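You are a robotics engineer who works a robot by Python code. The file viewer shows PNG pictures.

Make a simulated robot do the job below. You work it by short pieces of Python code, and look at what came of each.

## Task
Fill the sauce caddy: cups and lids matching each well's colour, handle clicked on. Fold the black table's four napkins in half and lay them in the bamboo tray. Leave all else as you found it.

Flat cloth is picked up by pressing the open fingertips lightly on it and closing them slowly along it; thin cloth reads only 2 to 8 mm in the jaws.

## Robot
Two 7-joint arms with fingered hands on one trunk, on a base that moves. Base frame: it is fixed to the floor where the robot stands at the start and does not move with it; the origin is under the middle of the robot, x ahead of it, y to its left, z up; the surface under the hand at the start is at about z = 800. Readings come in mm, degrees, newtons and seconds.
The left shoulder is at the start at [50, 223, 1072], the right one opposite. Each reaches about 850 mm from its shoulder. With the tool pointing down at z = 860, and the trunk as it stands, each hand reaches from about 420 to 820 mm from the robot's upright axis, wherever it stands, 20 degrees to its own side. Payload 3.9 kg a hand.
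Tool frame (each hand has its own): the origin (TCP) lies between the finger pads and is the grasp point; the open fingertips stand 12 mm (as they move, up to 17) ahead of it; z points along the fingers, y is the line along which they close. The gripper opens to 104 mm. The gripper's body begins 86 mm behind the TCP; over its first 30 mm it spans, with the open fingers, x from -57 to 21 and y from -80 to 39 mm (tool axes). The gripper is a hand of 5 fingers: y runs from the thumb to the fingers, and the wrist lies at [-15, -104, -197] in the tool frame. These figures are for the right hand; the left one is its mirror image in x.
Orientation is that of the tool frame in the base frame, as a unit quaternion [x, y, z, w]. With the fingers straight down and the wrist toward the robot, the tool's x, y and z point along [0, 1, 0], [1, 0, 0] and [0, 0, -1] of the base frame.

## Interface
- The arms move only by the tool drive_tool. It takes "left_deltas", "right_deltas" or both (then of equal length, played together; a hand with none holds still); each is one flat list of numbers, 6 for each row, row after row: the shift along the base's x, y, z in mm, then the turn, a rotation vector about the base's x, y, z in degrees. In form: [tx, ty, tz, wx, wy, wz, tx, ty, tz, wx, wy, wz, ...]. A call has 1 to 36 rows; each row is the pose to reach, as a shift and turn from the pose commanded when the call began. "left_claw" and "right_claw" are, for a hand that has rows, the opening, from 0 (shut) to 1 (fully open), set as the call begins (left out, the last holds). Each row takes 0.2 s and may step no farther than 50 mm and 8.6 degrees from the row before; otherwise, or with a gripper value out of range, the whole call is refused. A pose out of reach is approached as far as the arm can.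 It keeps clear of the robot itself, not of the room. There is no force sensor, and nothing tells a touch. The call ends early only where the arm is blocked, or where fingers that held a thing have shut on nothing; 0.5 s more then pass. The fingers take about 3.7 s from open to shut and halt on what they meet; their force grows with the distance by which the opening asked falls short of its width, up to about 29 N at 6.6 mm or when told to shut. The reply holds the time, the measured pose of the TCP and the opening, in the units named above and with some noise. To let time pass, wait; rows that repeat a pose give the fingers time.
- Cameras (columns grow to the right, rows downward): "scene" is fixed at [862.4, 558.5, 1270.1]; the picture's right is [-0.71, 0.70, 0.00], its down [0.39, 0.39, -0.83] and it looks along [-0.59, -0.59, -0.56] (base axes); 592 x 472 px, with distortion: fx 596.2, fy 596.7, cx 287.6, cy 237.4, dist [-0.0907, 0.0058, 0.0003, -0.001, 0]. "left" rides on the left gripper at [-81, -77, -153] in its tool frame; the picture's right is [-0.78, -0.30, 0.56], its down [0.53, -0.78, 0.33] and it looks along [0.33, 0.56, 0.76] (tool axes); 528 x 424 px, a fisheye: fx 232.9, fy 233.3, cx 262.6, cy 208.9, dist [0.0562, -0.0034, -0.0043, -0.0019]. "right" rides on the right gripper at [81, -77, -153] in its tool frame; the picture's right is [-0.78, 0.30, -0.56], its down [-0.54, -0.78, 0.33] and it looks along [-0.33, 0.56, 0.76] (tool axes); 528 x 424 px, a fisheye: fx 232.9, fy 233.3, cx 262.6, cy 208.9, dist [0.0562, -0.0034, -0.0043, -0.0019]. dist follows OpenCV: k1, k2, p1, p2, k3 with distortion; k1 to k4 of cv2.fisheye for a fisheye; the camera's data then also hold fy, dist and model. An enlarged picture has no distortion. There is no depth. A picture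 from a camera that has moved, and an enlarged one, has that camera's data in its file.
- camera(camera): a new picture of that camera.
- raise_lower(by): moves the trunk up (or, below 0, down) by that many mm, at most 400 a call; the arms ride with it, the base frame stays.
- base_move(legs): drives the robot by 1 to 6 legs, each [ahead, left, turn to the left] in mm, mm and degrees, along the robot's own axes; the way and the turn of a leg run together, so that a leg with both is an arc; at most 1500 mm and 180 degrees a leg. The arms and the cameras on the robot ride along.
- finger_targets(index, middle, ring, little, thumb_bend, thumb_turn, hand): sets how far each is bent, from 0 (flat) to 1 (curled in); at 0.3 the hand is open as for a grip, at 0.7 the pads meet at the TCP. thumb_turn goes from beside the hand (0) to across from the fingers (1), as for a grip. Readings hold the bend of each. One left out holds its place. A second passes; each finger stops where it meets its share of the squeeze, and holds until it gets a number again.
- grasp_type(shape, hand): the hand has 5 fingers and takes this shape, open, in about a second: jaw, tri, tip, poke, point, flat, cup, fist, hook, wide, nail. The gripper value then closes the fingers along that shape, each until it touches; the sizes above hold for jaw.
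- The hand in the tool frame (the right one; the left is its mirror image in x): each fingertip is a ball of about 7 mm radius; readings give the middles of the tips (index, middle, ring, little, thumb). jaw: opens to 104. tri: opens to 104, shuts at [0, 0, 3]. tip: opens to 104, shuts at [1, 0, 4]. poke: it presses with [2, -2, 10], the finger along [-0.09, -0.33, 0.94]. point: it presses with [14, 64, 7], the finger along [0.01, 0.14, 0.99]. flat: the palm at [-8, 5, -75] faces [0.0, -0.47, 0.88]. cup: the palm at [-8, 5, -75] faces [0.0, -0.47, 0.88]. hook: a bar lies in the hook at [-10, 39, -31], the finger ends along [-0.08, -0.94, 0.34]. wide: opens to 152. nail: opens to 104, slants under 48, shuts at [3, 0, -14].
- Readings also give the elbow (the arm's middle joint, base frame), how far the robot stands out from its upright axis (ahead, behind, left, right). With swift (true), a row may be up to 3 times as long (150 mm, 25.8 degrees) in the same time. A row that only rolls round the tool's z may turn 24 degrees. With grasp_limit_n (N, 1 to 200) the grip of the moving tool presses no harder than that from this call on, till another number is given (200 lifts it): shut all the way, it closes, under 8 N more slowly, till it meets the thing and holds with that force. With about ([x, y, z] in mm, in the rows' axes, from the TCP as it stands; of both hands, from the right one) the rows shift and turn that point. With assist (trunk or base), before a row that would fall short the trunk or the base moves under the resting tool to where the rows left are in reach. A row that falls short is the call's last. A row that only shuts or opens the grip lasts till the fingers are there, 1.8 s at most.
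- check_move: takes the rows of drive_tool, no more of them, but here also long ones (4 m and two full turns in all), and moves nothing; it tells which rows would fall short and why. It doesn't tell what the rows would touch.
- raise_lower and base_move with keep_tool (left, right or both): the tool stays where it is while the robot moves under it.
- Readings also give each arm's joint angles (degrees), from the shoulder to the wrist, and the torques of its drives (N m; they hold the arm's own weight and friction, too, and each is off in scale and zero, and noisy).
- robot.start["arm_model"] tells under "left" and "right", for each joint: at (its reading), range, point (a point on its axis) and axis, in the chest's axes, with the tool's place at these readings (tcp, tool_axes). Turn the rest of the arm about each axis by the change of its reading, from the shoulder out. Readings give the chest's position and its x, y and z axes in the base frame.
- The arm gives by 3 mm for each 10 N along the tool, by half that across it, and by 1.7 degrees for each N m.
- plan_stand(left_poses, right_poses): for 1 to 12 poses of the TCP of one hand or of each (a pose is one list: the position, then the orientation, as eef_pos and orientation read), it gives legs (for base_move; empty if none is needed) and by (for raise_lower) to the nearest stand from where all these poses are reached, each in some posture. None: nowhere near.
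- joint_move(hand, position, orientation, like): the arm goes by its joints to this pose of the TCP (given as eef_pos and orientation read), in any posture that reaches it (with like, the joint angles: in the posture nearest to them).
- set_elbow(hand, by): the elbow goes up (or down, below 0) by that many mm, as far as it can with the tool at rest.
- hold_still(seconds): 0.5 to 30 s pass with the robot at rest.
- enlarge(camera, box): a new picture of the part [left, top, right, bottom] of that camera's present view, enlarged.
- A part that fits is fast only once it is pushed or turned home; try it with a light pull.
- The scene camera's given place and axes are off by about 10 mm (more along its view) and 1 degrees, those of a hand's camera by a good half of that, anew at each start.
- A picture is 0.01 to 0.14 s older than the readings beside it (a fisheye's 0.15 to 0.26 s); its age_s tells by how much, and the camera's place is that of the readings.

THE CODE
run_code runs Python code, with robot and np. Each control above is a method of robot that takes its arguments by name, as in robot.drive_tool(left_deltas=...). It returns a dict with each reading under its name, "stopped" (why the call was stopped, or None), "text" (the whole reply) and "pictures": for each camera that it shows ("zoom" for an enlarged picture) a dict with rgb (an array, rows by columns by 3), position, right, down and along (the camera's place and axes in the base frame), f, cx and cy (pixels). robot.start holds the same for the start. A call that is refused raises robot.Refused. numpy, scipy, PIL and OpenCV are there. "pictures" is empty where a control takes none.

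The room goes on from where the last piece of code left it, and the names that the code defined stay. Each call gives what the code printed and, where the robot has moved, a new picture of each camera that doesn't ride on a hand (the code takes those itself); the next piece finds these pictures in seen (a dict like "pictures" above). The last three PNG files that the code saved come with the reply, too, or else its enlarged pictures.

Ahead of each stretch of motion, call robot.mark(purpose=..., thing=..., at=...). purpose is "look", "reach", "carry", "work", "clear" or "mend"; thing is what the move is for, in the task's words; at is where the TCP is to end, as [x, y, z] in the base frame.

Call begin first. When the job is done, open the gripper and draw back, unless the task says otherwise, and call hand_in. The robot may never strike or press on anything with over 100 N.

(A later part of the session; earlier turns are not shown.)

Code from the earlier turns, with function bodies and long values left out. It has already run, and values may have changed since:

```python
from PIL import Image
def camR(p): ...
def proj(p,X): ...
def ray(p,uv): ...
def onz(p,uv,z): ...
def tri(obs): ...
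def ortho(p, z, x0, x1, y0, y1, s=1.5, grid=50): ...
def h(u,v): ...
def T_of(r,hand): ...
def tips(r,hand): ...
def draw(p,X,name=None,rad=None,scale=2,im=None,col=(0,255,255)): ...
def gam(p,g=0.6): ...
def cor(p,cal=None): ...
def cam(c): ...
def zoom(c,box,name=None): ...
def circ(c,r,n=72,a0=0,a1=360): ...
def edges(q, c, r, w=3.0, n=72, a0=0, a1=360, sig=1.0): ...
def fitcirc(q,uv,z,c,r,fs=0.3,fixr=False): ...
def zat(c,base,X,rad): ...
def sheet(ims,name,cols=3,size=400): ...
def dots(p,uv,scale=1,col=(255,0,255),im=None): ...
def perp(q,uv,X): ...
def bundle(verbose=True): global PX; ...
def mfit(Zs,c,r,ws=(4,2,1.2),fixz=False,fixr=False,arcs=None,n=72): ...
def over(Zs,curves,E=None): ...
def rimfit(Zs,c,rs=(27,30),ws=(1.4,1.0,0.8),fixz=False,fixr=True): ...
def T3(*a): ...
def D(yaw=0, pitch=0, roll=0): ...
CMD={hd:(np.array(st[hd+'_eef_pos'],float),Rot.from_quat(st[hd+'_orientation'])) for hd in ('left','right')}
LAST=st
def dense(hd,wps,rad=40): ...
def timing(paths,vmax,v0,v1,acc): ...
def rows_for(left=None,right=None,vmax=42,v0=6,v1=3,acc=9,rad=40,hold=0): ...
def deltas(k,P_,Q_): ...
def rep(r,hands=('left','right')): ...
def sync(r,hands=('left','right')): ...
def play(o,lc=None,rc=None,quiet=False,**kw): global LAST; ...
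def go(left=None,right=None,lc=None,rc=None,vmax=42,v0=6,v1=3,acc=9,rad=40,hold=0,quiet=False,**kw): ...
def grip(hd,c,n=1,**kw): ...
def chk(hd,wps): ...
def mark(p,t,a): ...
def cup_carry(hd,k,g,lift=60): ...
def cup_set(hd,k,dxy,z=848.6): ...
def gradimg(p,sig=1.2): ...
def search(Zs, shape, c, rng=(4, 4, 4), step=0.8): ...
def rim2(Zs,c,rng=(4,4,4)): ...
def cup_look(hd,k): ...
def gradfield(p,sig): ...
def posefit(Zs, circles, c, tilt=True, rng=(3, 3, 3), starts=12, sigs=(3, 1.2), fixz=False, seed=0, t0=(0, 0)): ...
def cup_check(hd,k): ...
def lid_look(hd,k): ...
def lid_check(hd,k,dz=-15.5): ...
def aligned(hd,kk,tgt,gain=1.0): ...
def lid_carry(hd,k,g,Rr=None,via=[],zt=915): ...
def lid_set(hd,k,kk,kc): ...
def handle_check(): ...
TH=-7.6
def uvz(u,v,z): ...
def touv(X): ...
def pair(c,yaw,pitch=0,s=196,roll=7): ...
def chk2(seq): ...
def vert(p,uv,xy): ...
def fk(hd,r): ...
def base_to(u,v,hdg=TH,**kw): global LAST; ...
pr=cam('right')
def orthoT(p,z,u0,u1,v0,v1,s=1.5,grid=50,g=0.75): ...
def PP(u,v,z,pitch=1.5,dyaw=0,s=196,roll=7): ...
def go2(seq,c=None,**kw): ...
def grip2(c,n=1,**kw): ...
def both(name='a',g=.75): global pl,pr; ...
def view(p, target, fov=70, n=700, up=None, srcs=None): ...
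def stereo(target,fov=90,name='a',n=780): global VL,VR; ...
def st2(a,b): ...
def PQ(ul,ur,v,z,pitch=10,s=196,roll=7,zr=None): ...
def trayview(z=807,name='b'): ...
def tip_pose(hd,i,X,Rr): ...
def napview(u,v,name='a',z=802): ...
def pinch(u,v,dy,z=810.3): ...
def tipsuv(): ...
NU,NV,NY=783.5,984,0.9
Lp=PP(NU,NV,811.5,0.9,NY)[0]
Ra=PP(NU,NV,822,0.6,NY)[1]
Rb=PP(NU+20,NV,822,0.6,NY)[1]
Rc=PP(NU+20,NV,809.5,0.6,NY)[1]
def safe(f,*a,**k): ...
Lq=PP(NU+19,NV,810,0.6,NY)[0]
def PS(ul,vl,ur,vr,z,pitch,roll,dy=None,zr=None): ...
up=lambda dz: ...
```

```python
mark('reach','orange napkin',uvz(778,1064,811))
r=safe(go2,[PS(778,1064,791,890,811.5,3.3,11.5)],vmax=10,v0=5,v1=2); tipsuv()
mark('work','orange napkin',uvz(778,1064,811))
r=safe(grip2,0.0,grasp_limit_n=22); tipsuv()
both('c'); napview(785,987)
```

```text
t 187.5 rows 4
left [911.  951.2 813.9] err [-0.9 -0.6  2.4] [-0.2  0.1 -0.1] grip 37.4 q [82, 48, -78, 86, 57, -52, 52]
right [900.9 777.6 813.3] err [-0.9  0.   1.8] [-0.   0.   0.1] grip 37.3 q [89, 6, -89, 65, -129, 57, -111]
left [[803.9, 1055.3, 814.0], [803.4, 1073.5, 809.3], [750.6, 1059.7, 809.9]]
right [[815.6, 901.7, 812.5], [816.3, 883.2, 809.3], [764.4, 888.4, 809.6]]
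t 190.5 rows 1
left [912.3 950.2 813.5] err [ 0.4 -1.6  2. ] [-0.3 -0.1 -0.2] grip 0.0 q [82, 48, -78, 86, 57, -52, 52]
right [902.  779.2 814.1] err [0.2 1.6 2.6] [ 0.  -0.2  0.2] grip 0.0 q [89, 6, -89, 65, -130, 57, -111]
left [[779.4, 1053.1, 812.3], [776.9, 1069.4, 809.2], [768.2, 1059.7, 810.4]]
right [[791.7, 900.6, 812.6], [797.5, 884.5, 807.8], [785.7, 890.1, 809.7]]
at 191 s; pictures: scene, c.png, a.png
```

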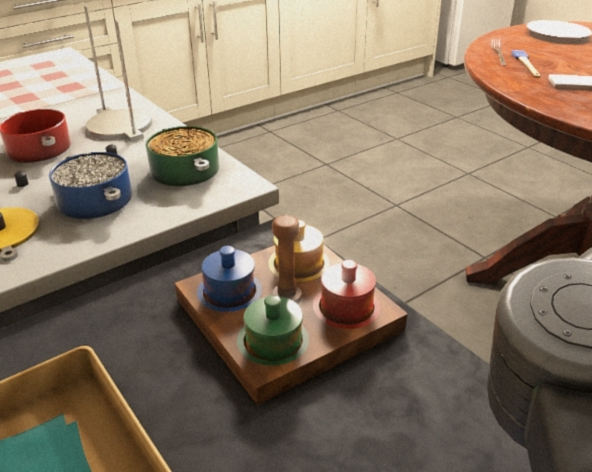

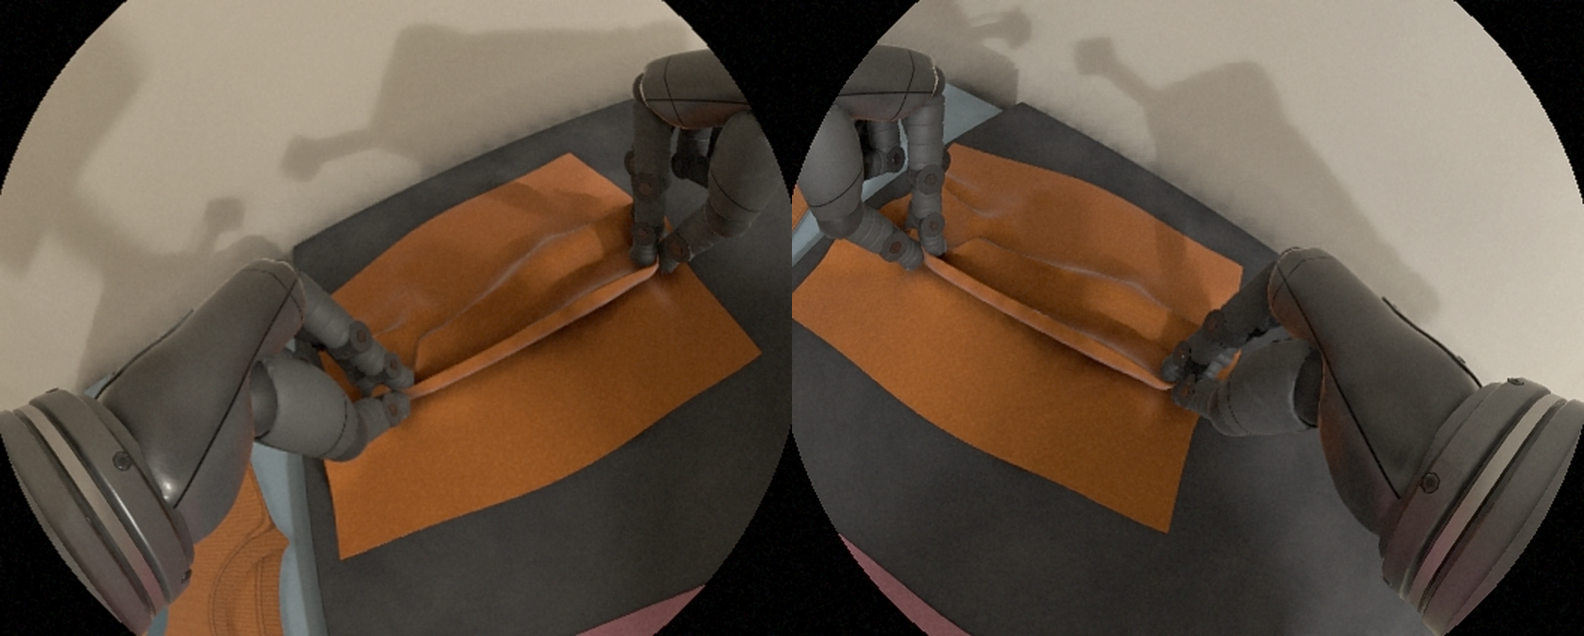

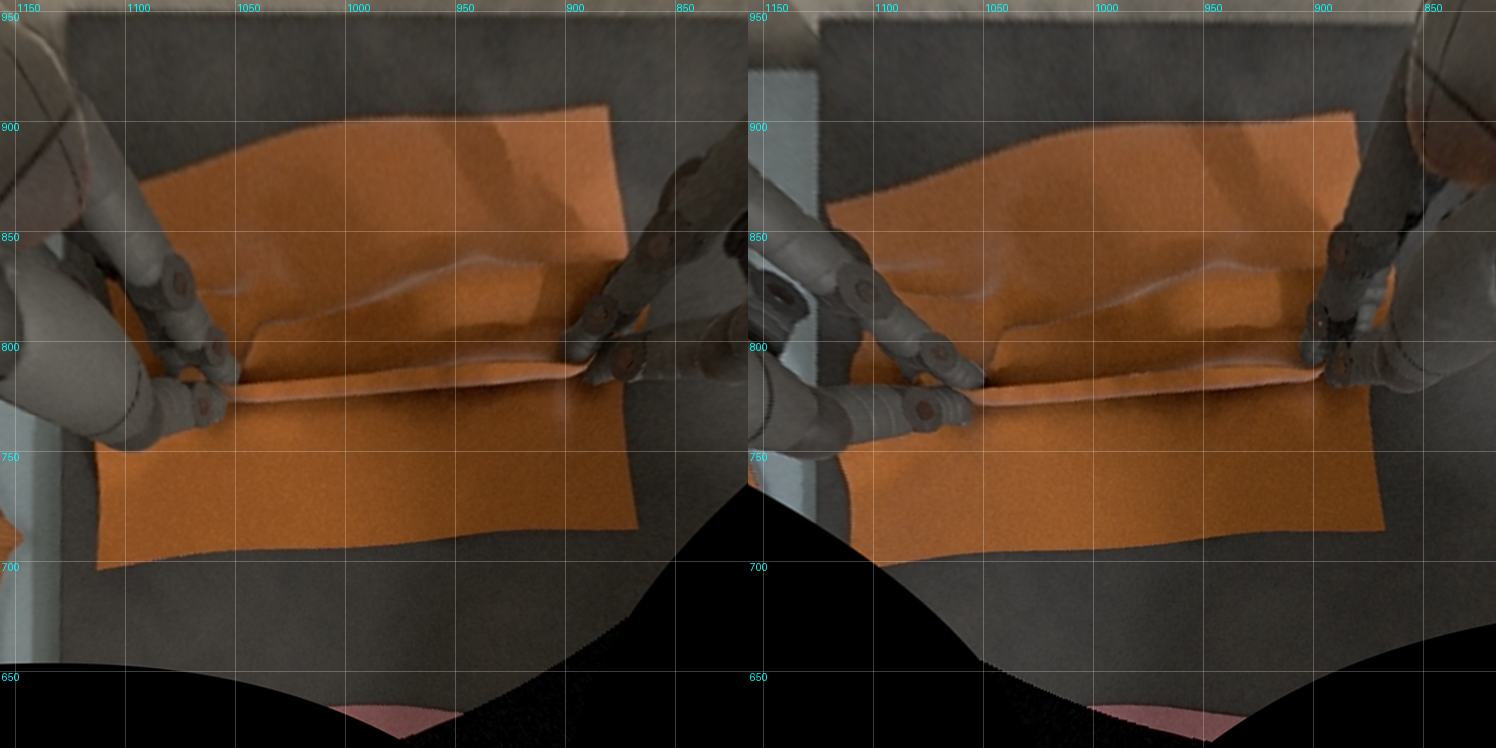

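```python
SEP=171; ROLL=11.5
def PW(ul,ur,v,z,pitch=5,zr=None,dy=None):
    d=np.sqrt(SEP**2-(ul-ur)**2)/2
    return PS(ul,v+d,ur,v-d,z,pitch,ROLL,dy,zr)
mark('work','orange napkin',uvz(780,1062,950))
r=go2([PW(778,791,977,850,3.3)],vmax=12,v0=4,v1=12,acc=3,quiet=True)
mark('carry','orange napkin',uvz(765,420,1015))
r=go2([PW(775,780,977,1015,5),PW(765,765,620,1015,7)],vmax=30,v0=12,v1=4,acc=5,rad=60)
both('c')
```

```text
t 198.0 rows 21
left [ 851.9  598.5 1013.8] err [ 0.3  0.4 -1.2] [-0.1  0.4  0.3] grip 0.0 q [106, 1, -78, 67, 57, -77, 71]
right [ 828.5  428.7 1014.3] err [-0.5  0.1 -0.7] [0.  0.2 0.2] grip 0.0 q [102, 54, -73, 88, -105, 68, -143]
at 198 s; pictures: scene, c.png
```

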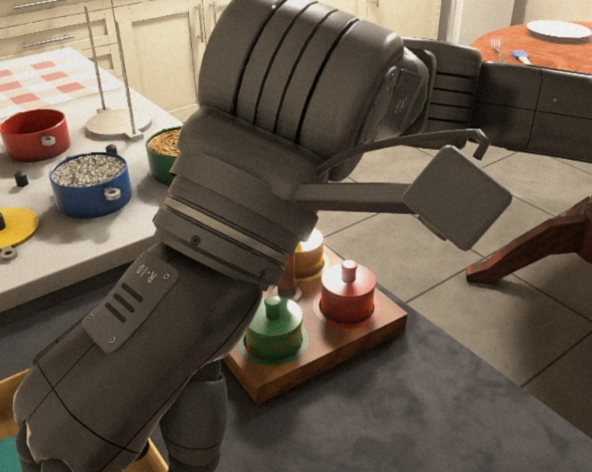

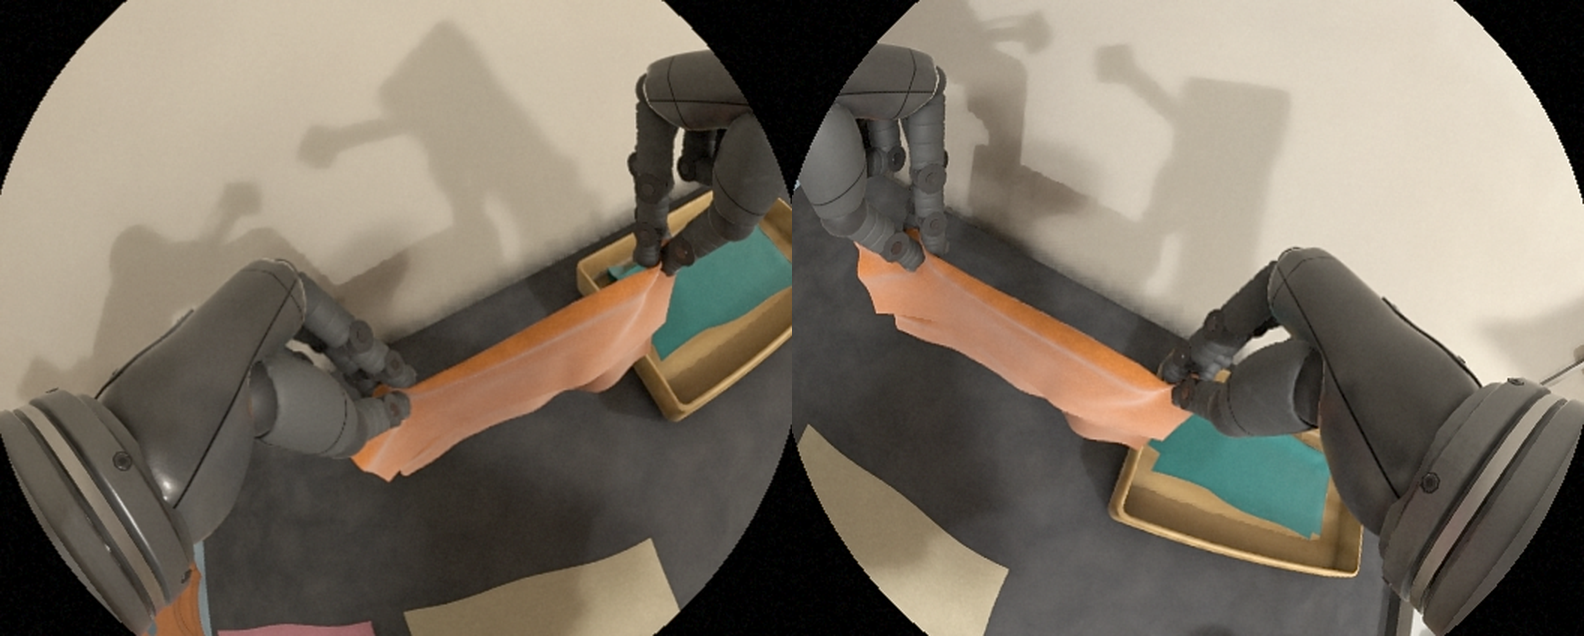

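```python
stereo(uvz(755,630,920),80,'a')
```

```text
at 198 s; pictures: a.png
```

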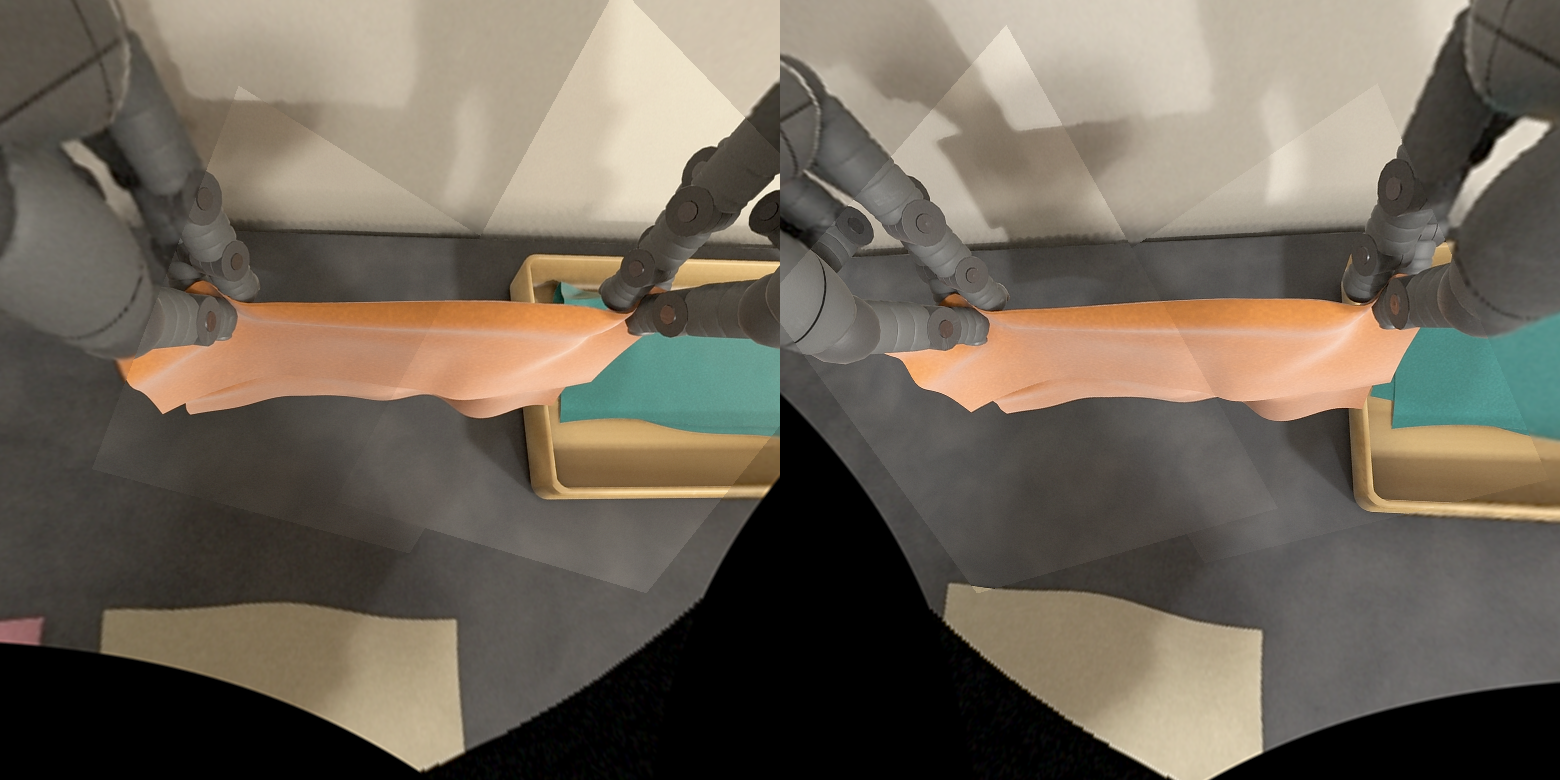

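```python
print('near left',st2((163,414),(971,412)))
print('near right',st2((591,382),(1391,382)))
print('far left',st2((190,413),(1004,412)))
print('far right',st2((558,401),(1363,407)))
print('bulge',st2((480,417),(1281,421)))
print('tray corner',st2((540,497),(1368,511)))
```

```text
near left (array([742., 756., 918.]), [0.3, 0.3])
near right (array([759., 510., 921.]), [0.2, 0.2])
far left (array([751., 753., 885.]), [0.3, 0.3])
far right (array([755., 518., 892.]), [1.3, 1.3])
bulge (array([751., 564., 870.]), [0.6, 0.6])
tray corner (array([703., 497., 790.]), [0.8, 0.8])
at 198 s; pictures: none, as the robot has not moved
```

```python
r=base_to(131,532); sync(r)
print(touv(CMD['left'][0]),touv(CMD['right'][0]))
both('c'); stereo(uvz(755,350,900),80,'a')
```

```text
leg [  -2.5 -284.4   -0.5] now [197.4, 514.3, -7.6] [127.6 535.9] t 200.8
left [ 810.8  315.  1013.8] err [ 2.6 -0.4 -1.2] [ 0.2  0.  -0.1] grip 0.0 q [106, 1, -78, 67, 57, -76, 70]
right [ 786.9  145.2 1014.6] err [ 2.8 -0.9 -0.4] [ 0.3 -0.  -0.2] grip 0.0 q [102, 54, -73, 88, -105, 68, -142]
[762.0167971 419.4663764] [760.78388076 247.99704994]
at 201 s; pictures: scene, c.png, a.png
```

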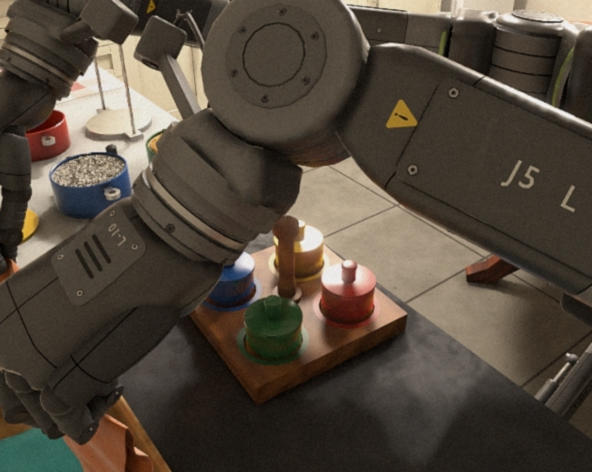

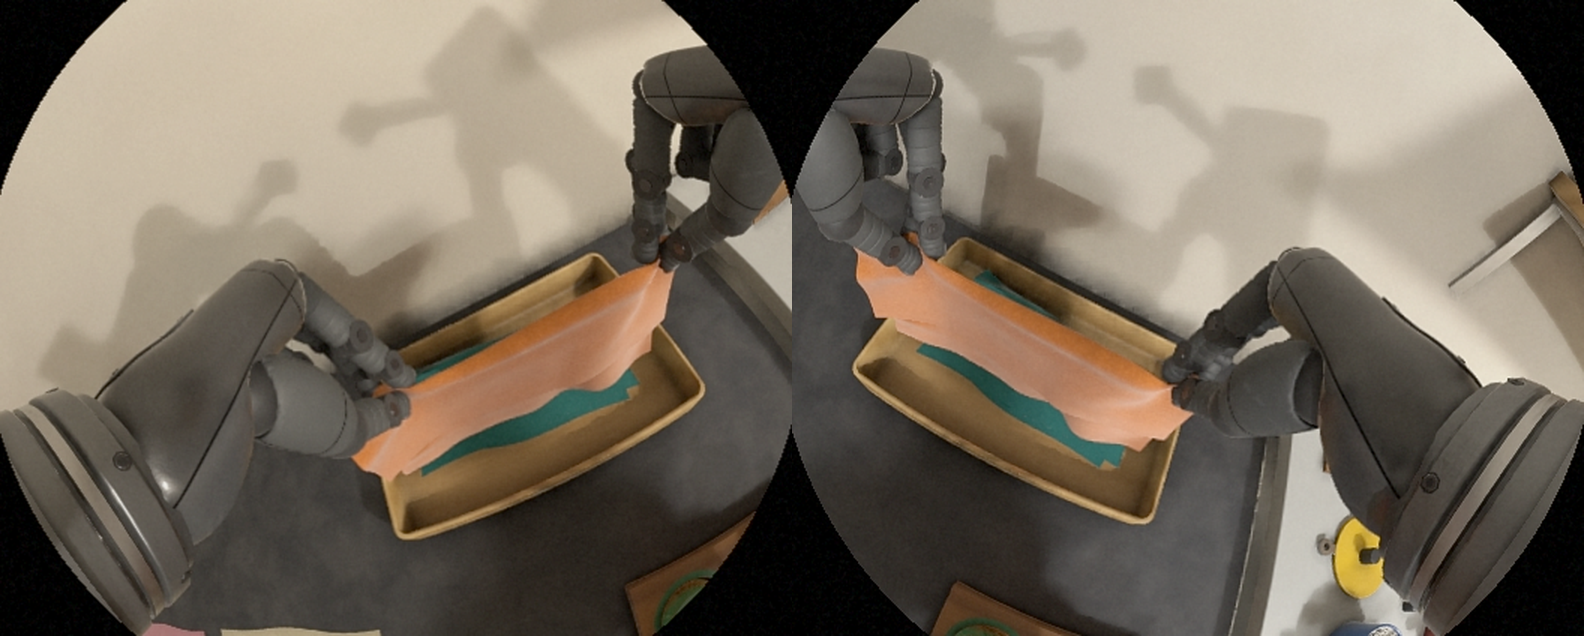

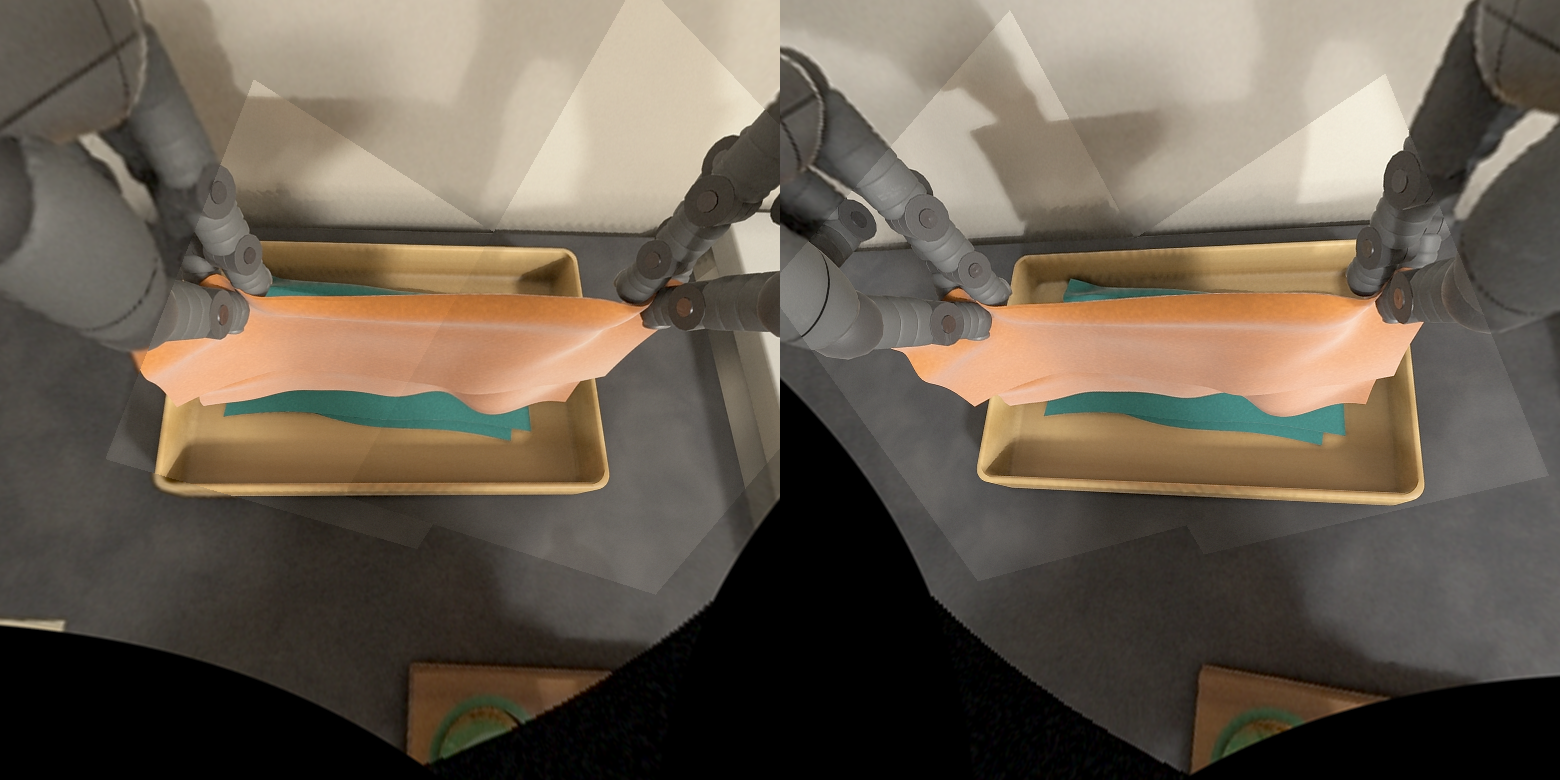

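```python
mark('carry','orange napkin',uvz(825,422,838))
r=go2([PW(742,740,336,968,6),PW(746,743,336,949,6),PW(757,753,336,932,6),PW(758,752,336,906,6)],vmax=14,v0=5,v1=3,acc=2,rad=12)
both('c'); stereo(uvz(760,349,850),85); trayview()
```

```text
t 204.2 rows 12
left [806.8 318.4 906.1] err [-0.3  0.9  0.1] [ 0.1 -0.   0.3] grip 0.0 q [96, 3, -84, 73, 49, -70, 76]
right [778.9 149.8 906.3] err [0.4 0.9 0.3] [ 0.1 -0.1  0.3] grip 0.0 q [90, 58, -76, 94, -114, 57, -135]
at 205 s; pictures: scene, c.png, a.png, b.png
```

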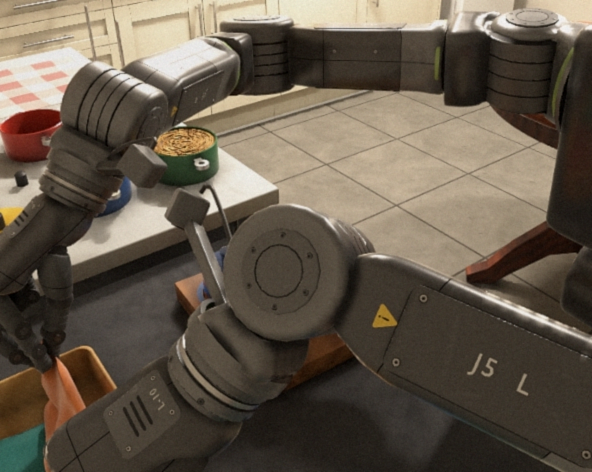

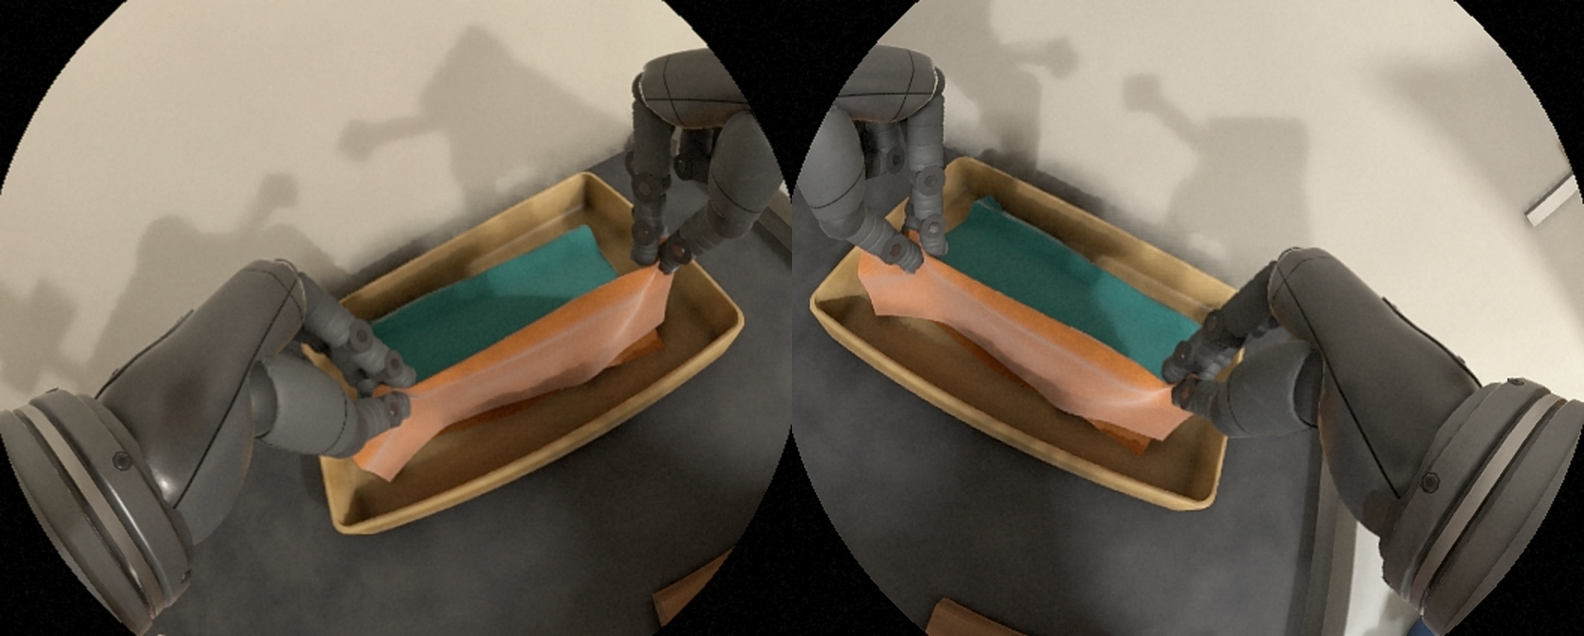

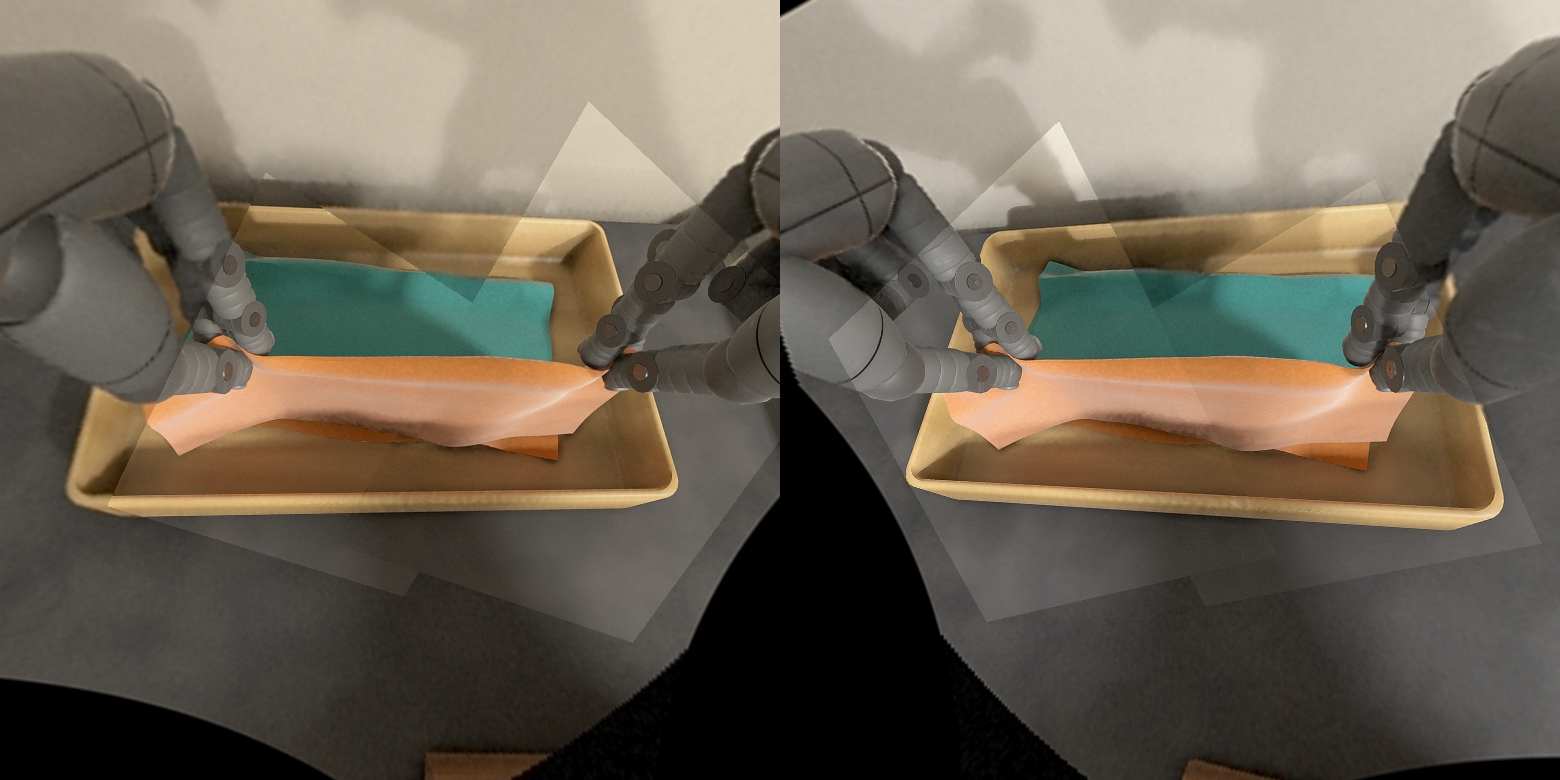

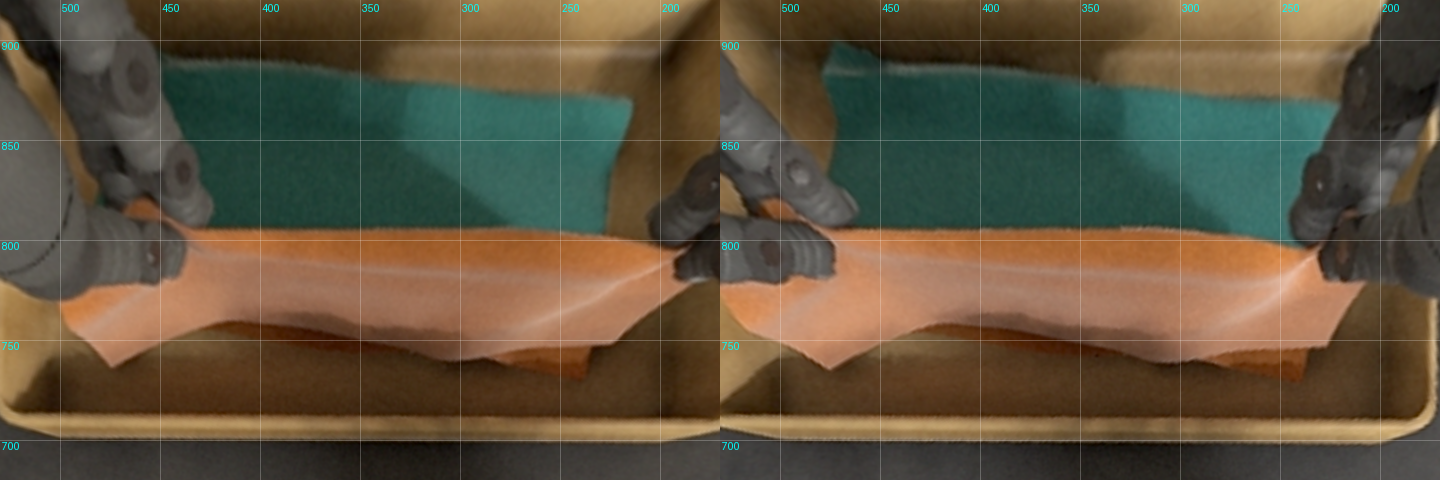

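```python
r=go2([PW(776,741,343,905,6,dy=-5),PW(792,754,343,885,8,dy=-5)],vmax=8,v0=5,v1=3,acc=2,rad=8)
both('c'); stereo(uvz(770,349,840),85); trayview()
```

```text
t 207.0 rows 7
left [841.5 318.7 884.8] err [ 0.1  0.8 -0.2] [ 0.  -0.1 -0.2] grip 0.0 q [93, 3, -84, 66, 48, -62, 69]
right [782.2 158.3 884.9] err [ 0.5  0.7 -0.1] [-0.   0.3 -0.1] grip 0.0 q [88, 57, -77, 97, -122, 56, -126]
at 207 s; pictures: scene, c.png, a.png, b.png
```

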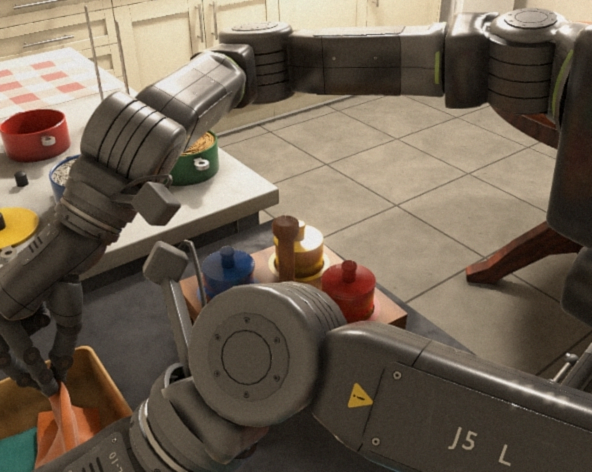

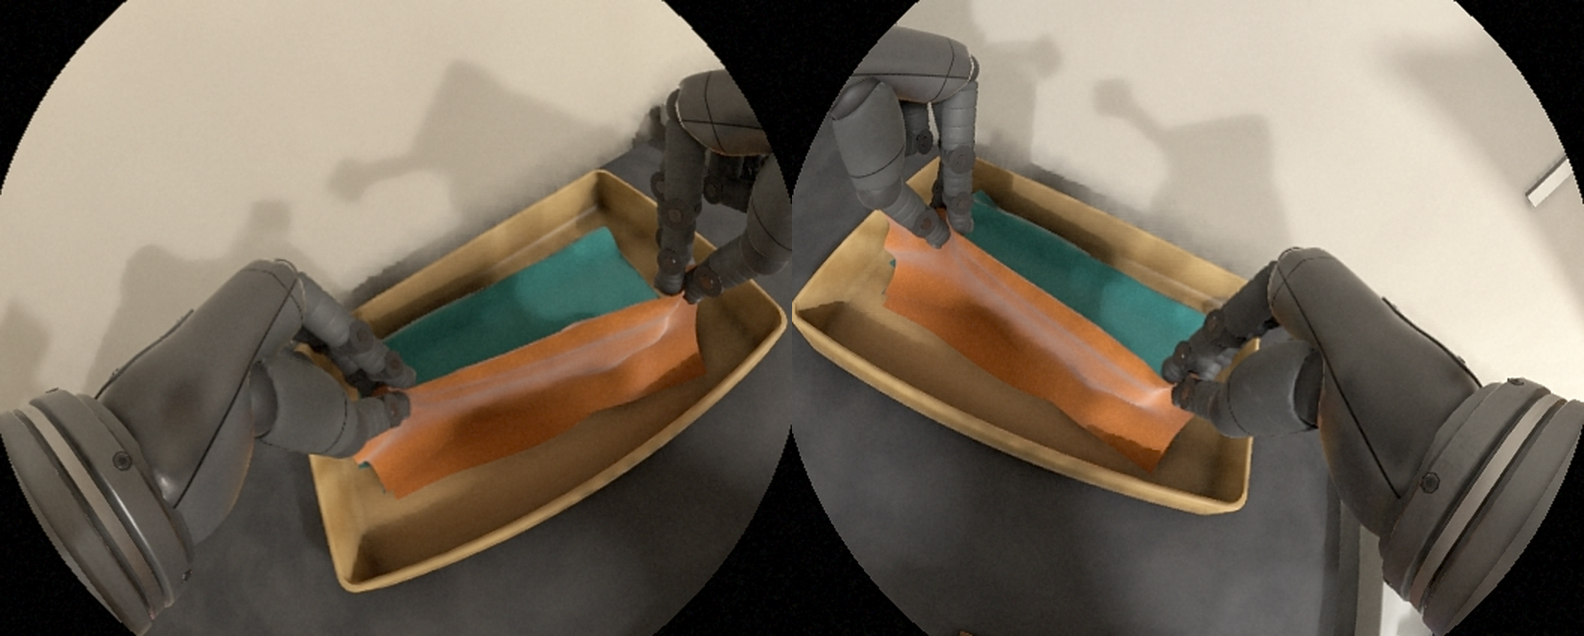

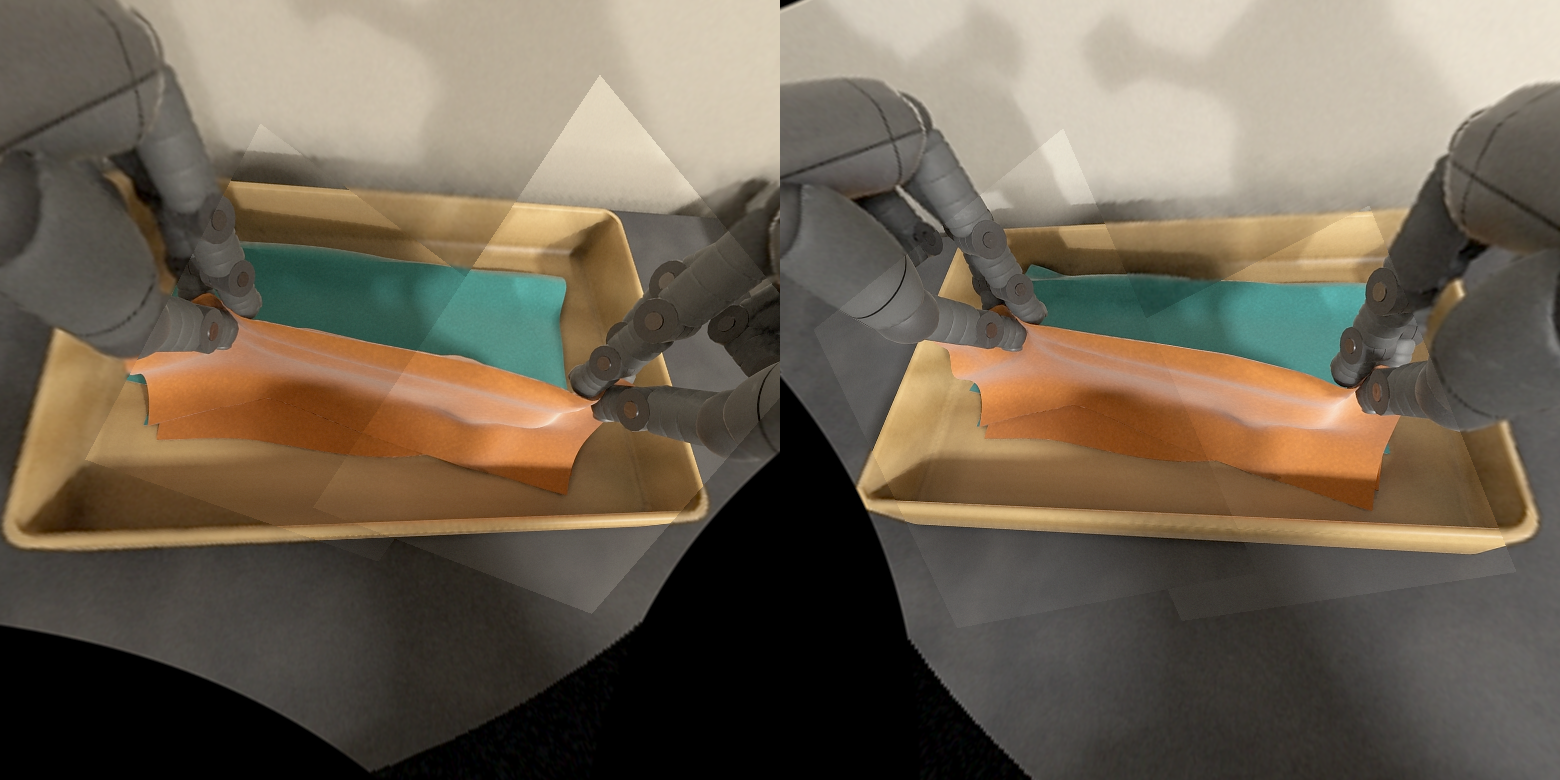

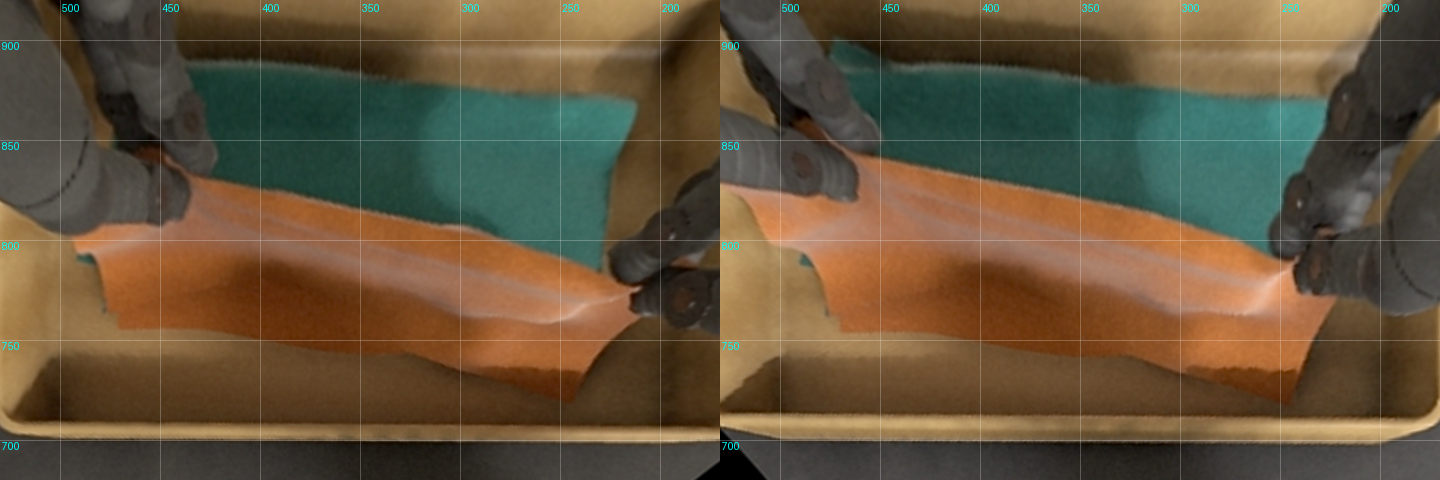

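```python
r=go2([PW(818,788,341,858,9,dy=-5),PW(843,815,339,836,10,dy=-5)],vmax=12,v0=5,v1=3,acc=2,rad=15)
both('c'); stereo(uvz(800,349,820),90); trayview(809)
```

```text
t 210.2 rows 10
left [891.9 308.6 836. ] err [0.3 0.5 0. ] [ 0.1  0.1 -0.2] grip 0.0 q [90, -4, -85, 46, 48, -49, 61]
right [842.  144.8 835.3] err [ 0.5  0.2 -0.7] [-0.   0.5 -0.1] grip 0.0 q [84, 49, -78, 80, -124, 46, -132]
at 210 s; pictures: scene, c.png, a.png, b.png
```

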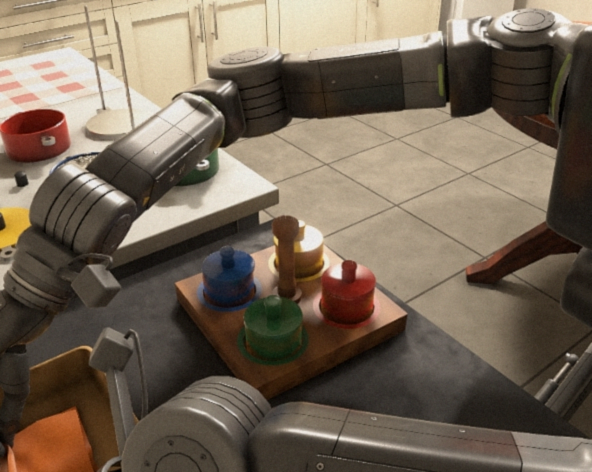

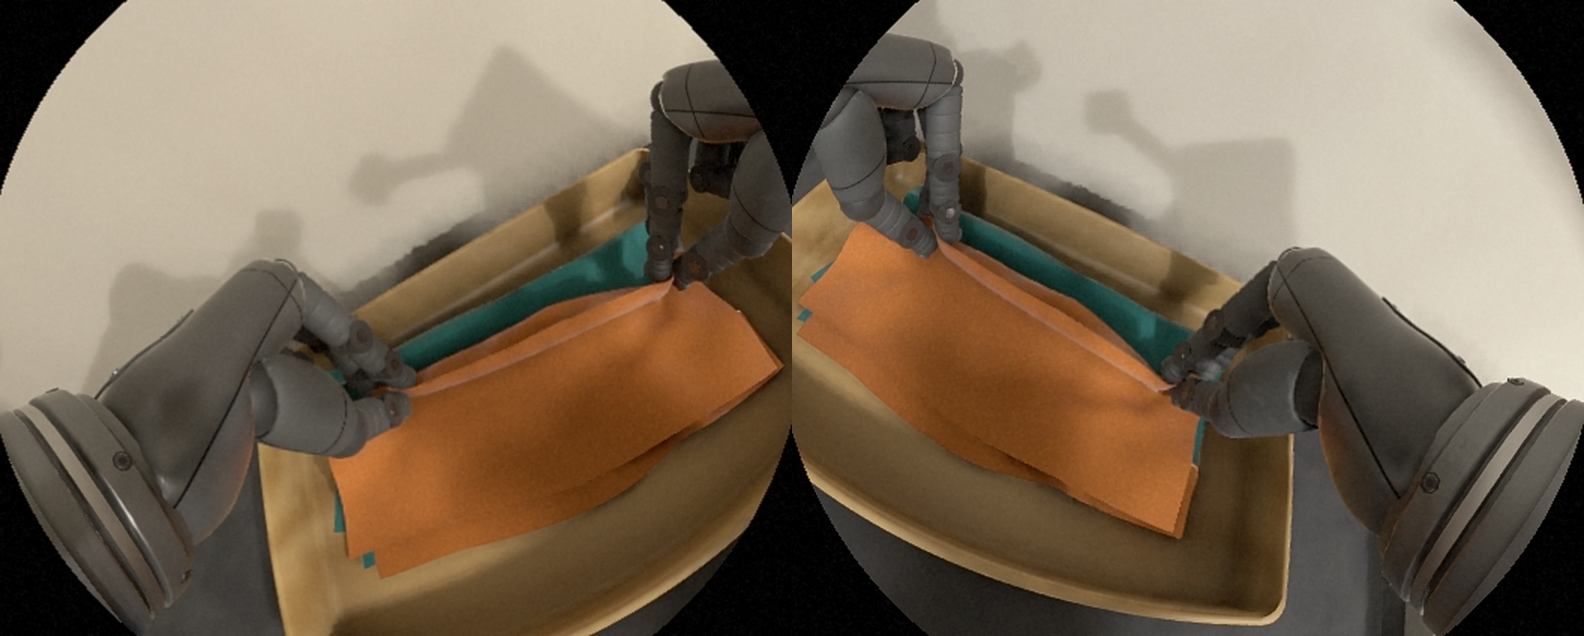

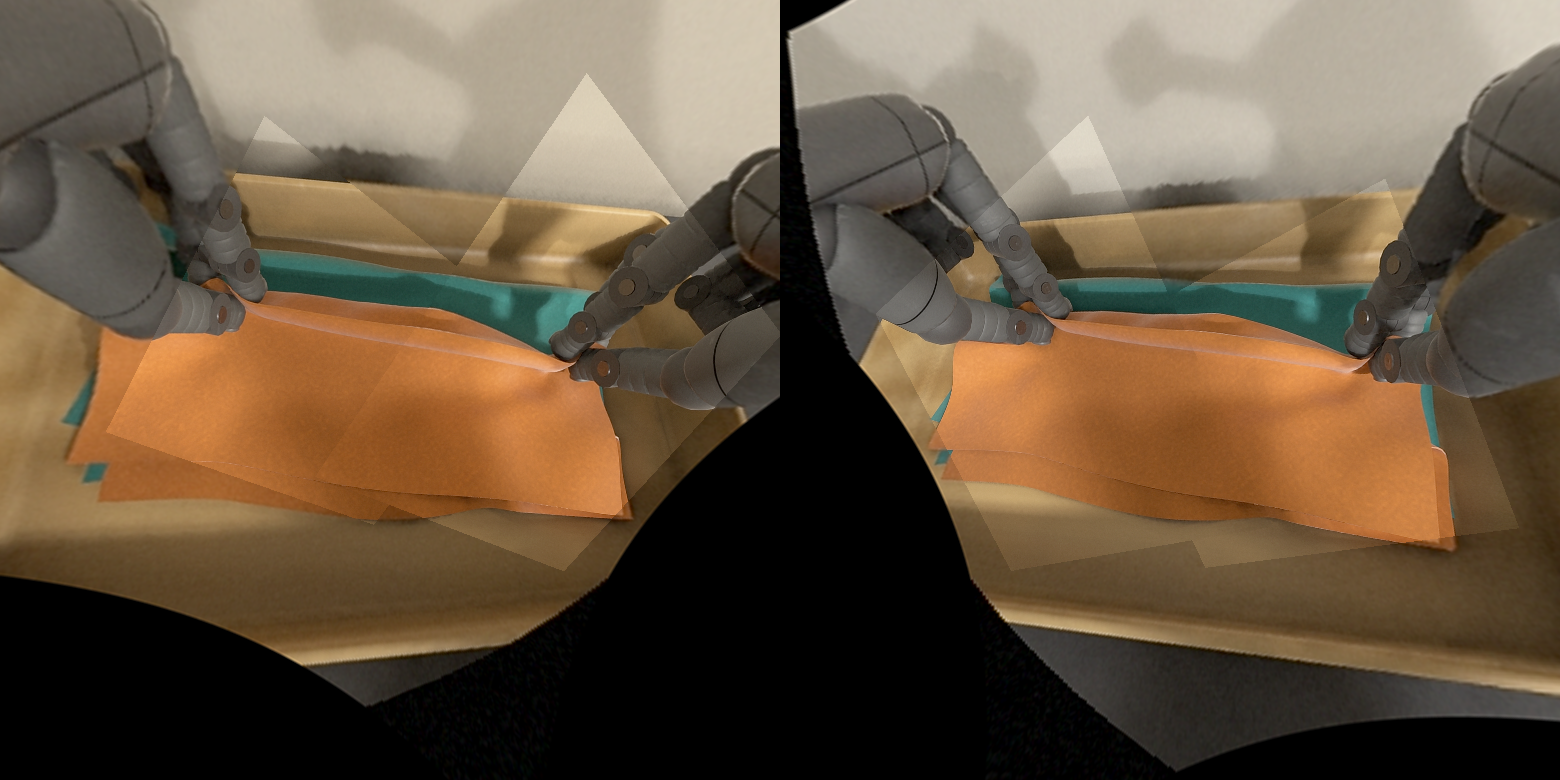

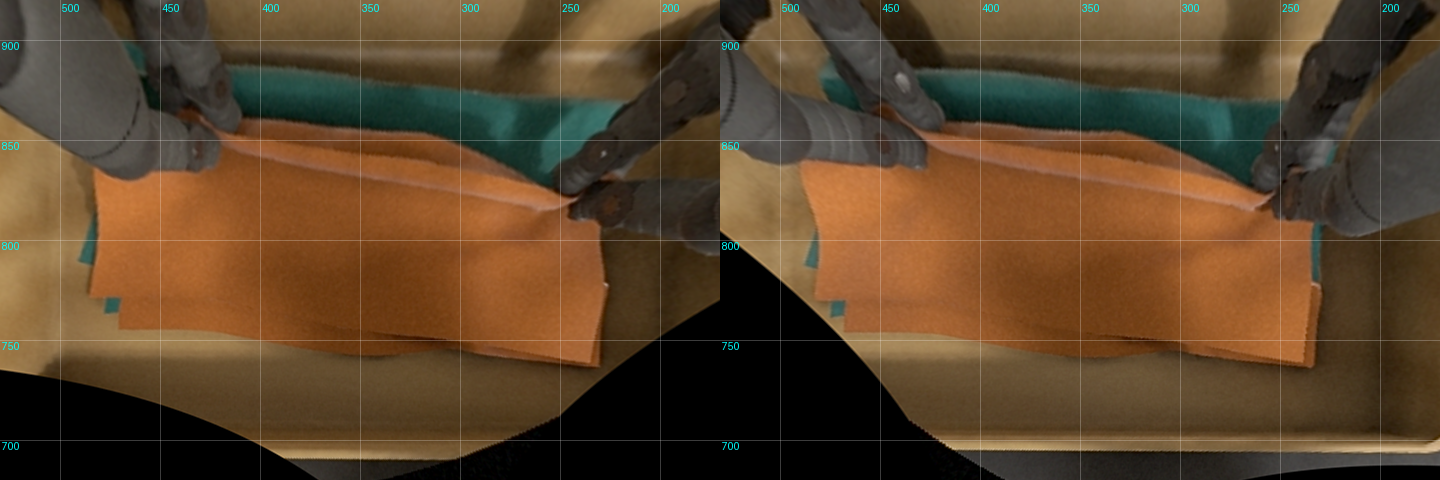

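```python
X=uvz(780,232,812)
z=zat('right',pr,X,50); v=view(pr,X,35,600,srcs=[z])
z2=zoom('scene',[0,385,110,472])
sheet([Image.fromarray(v['rgb']),Image.fromarray(gam(z2,.7)['rgb'])],'a',2,600)
```

```text
at 210 s; pictures: a.png
```

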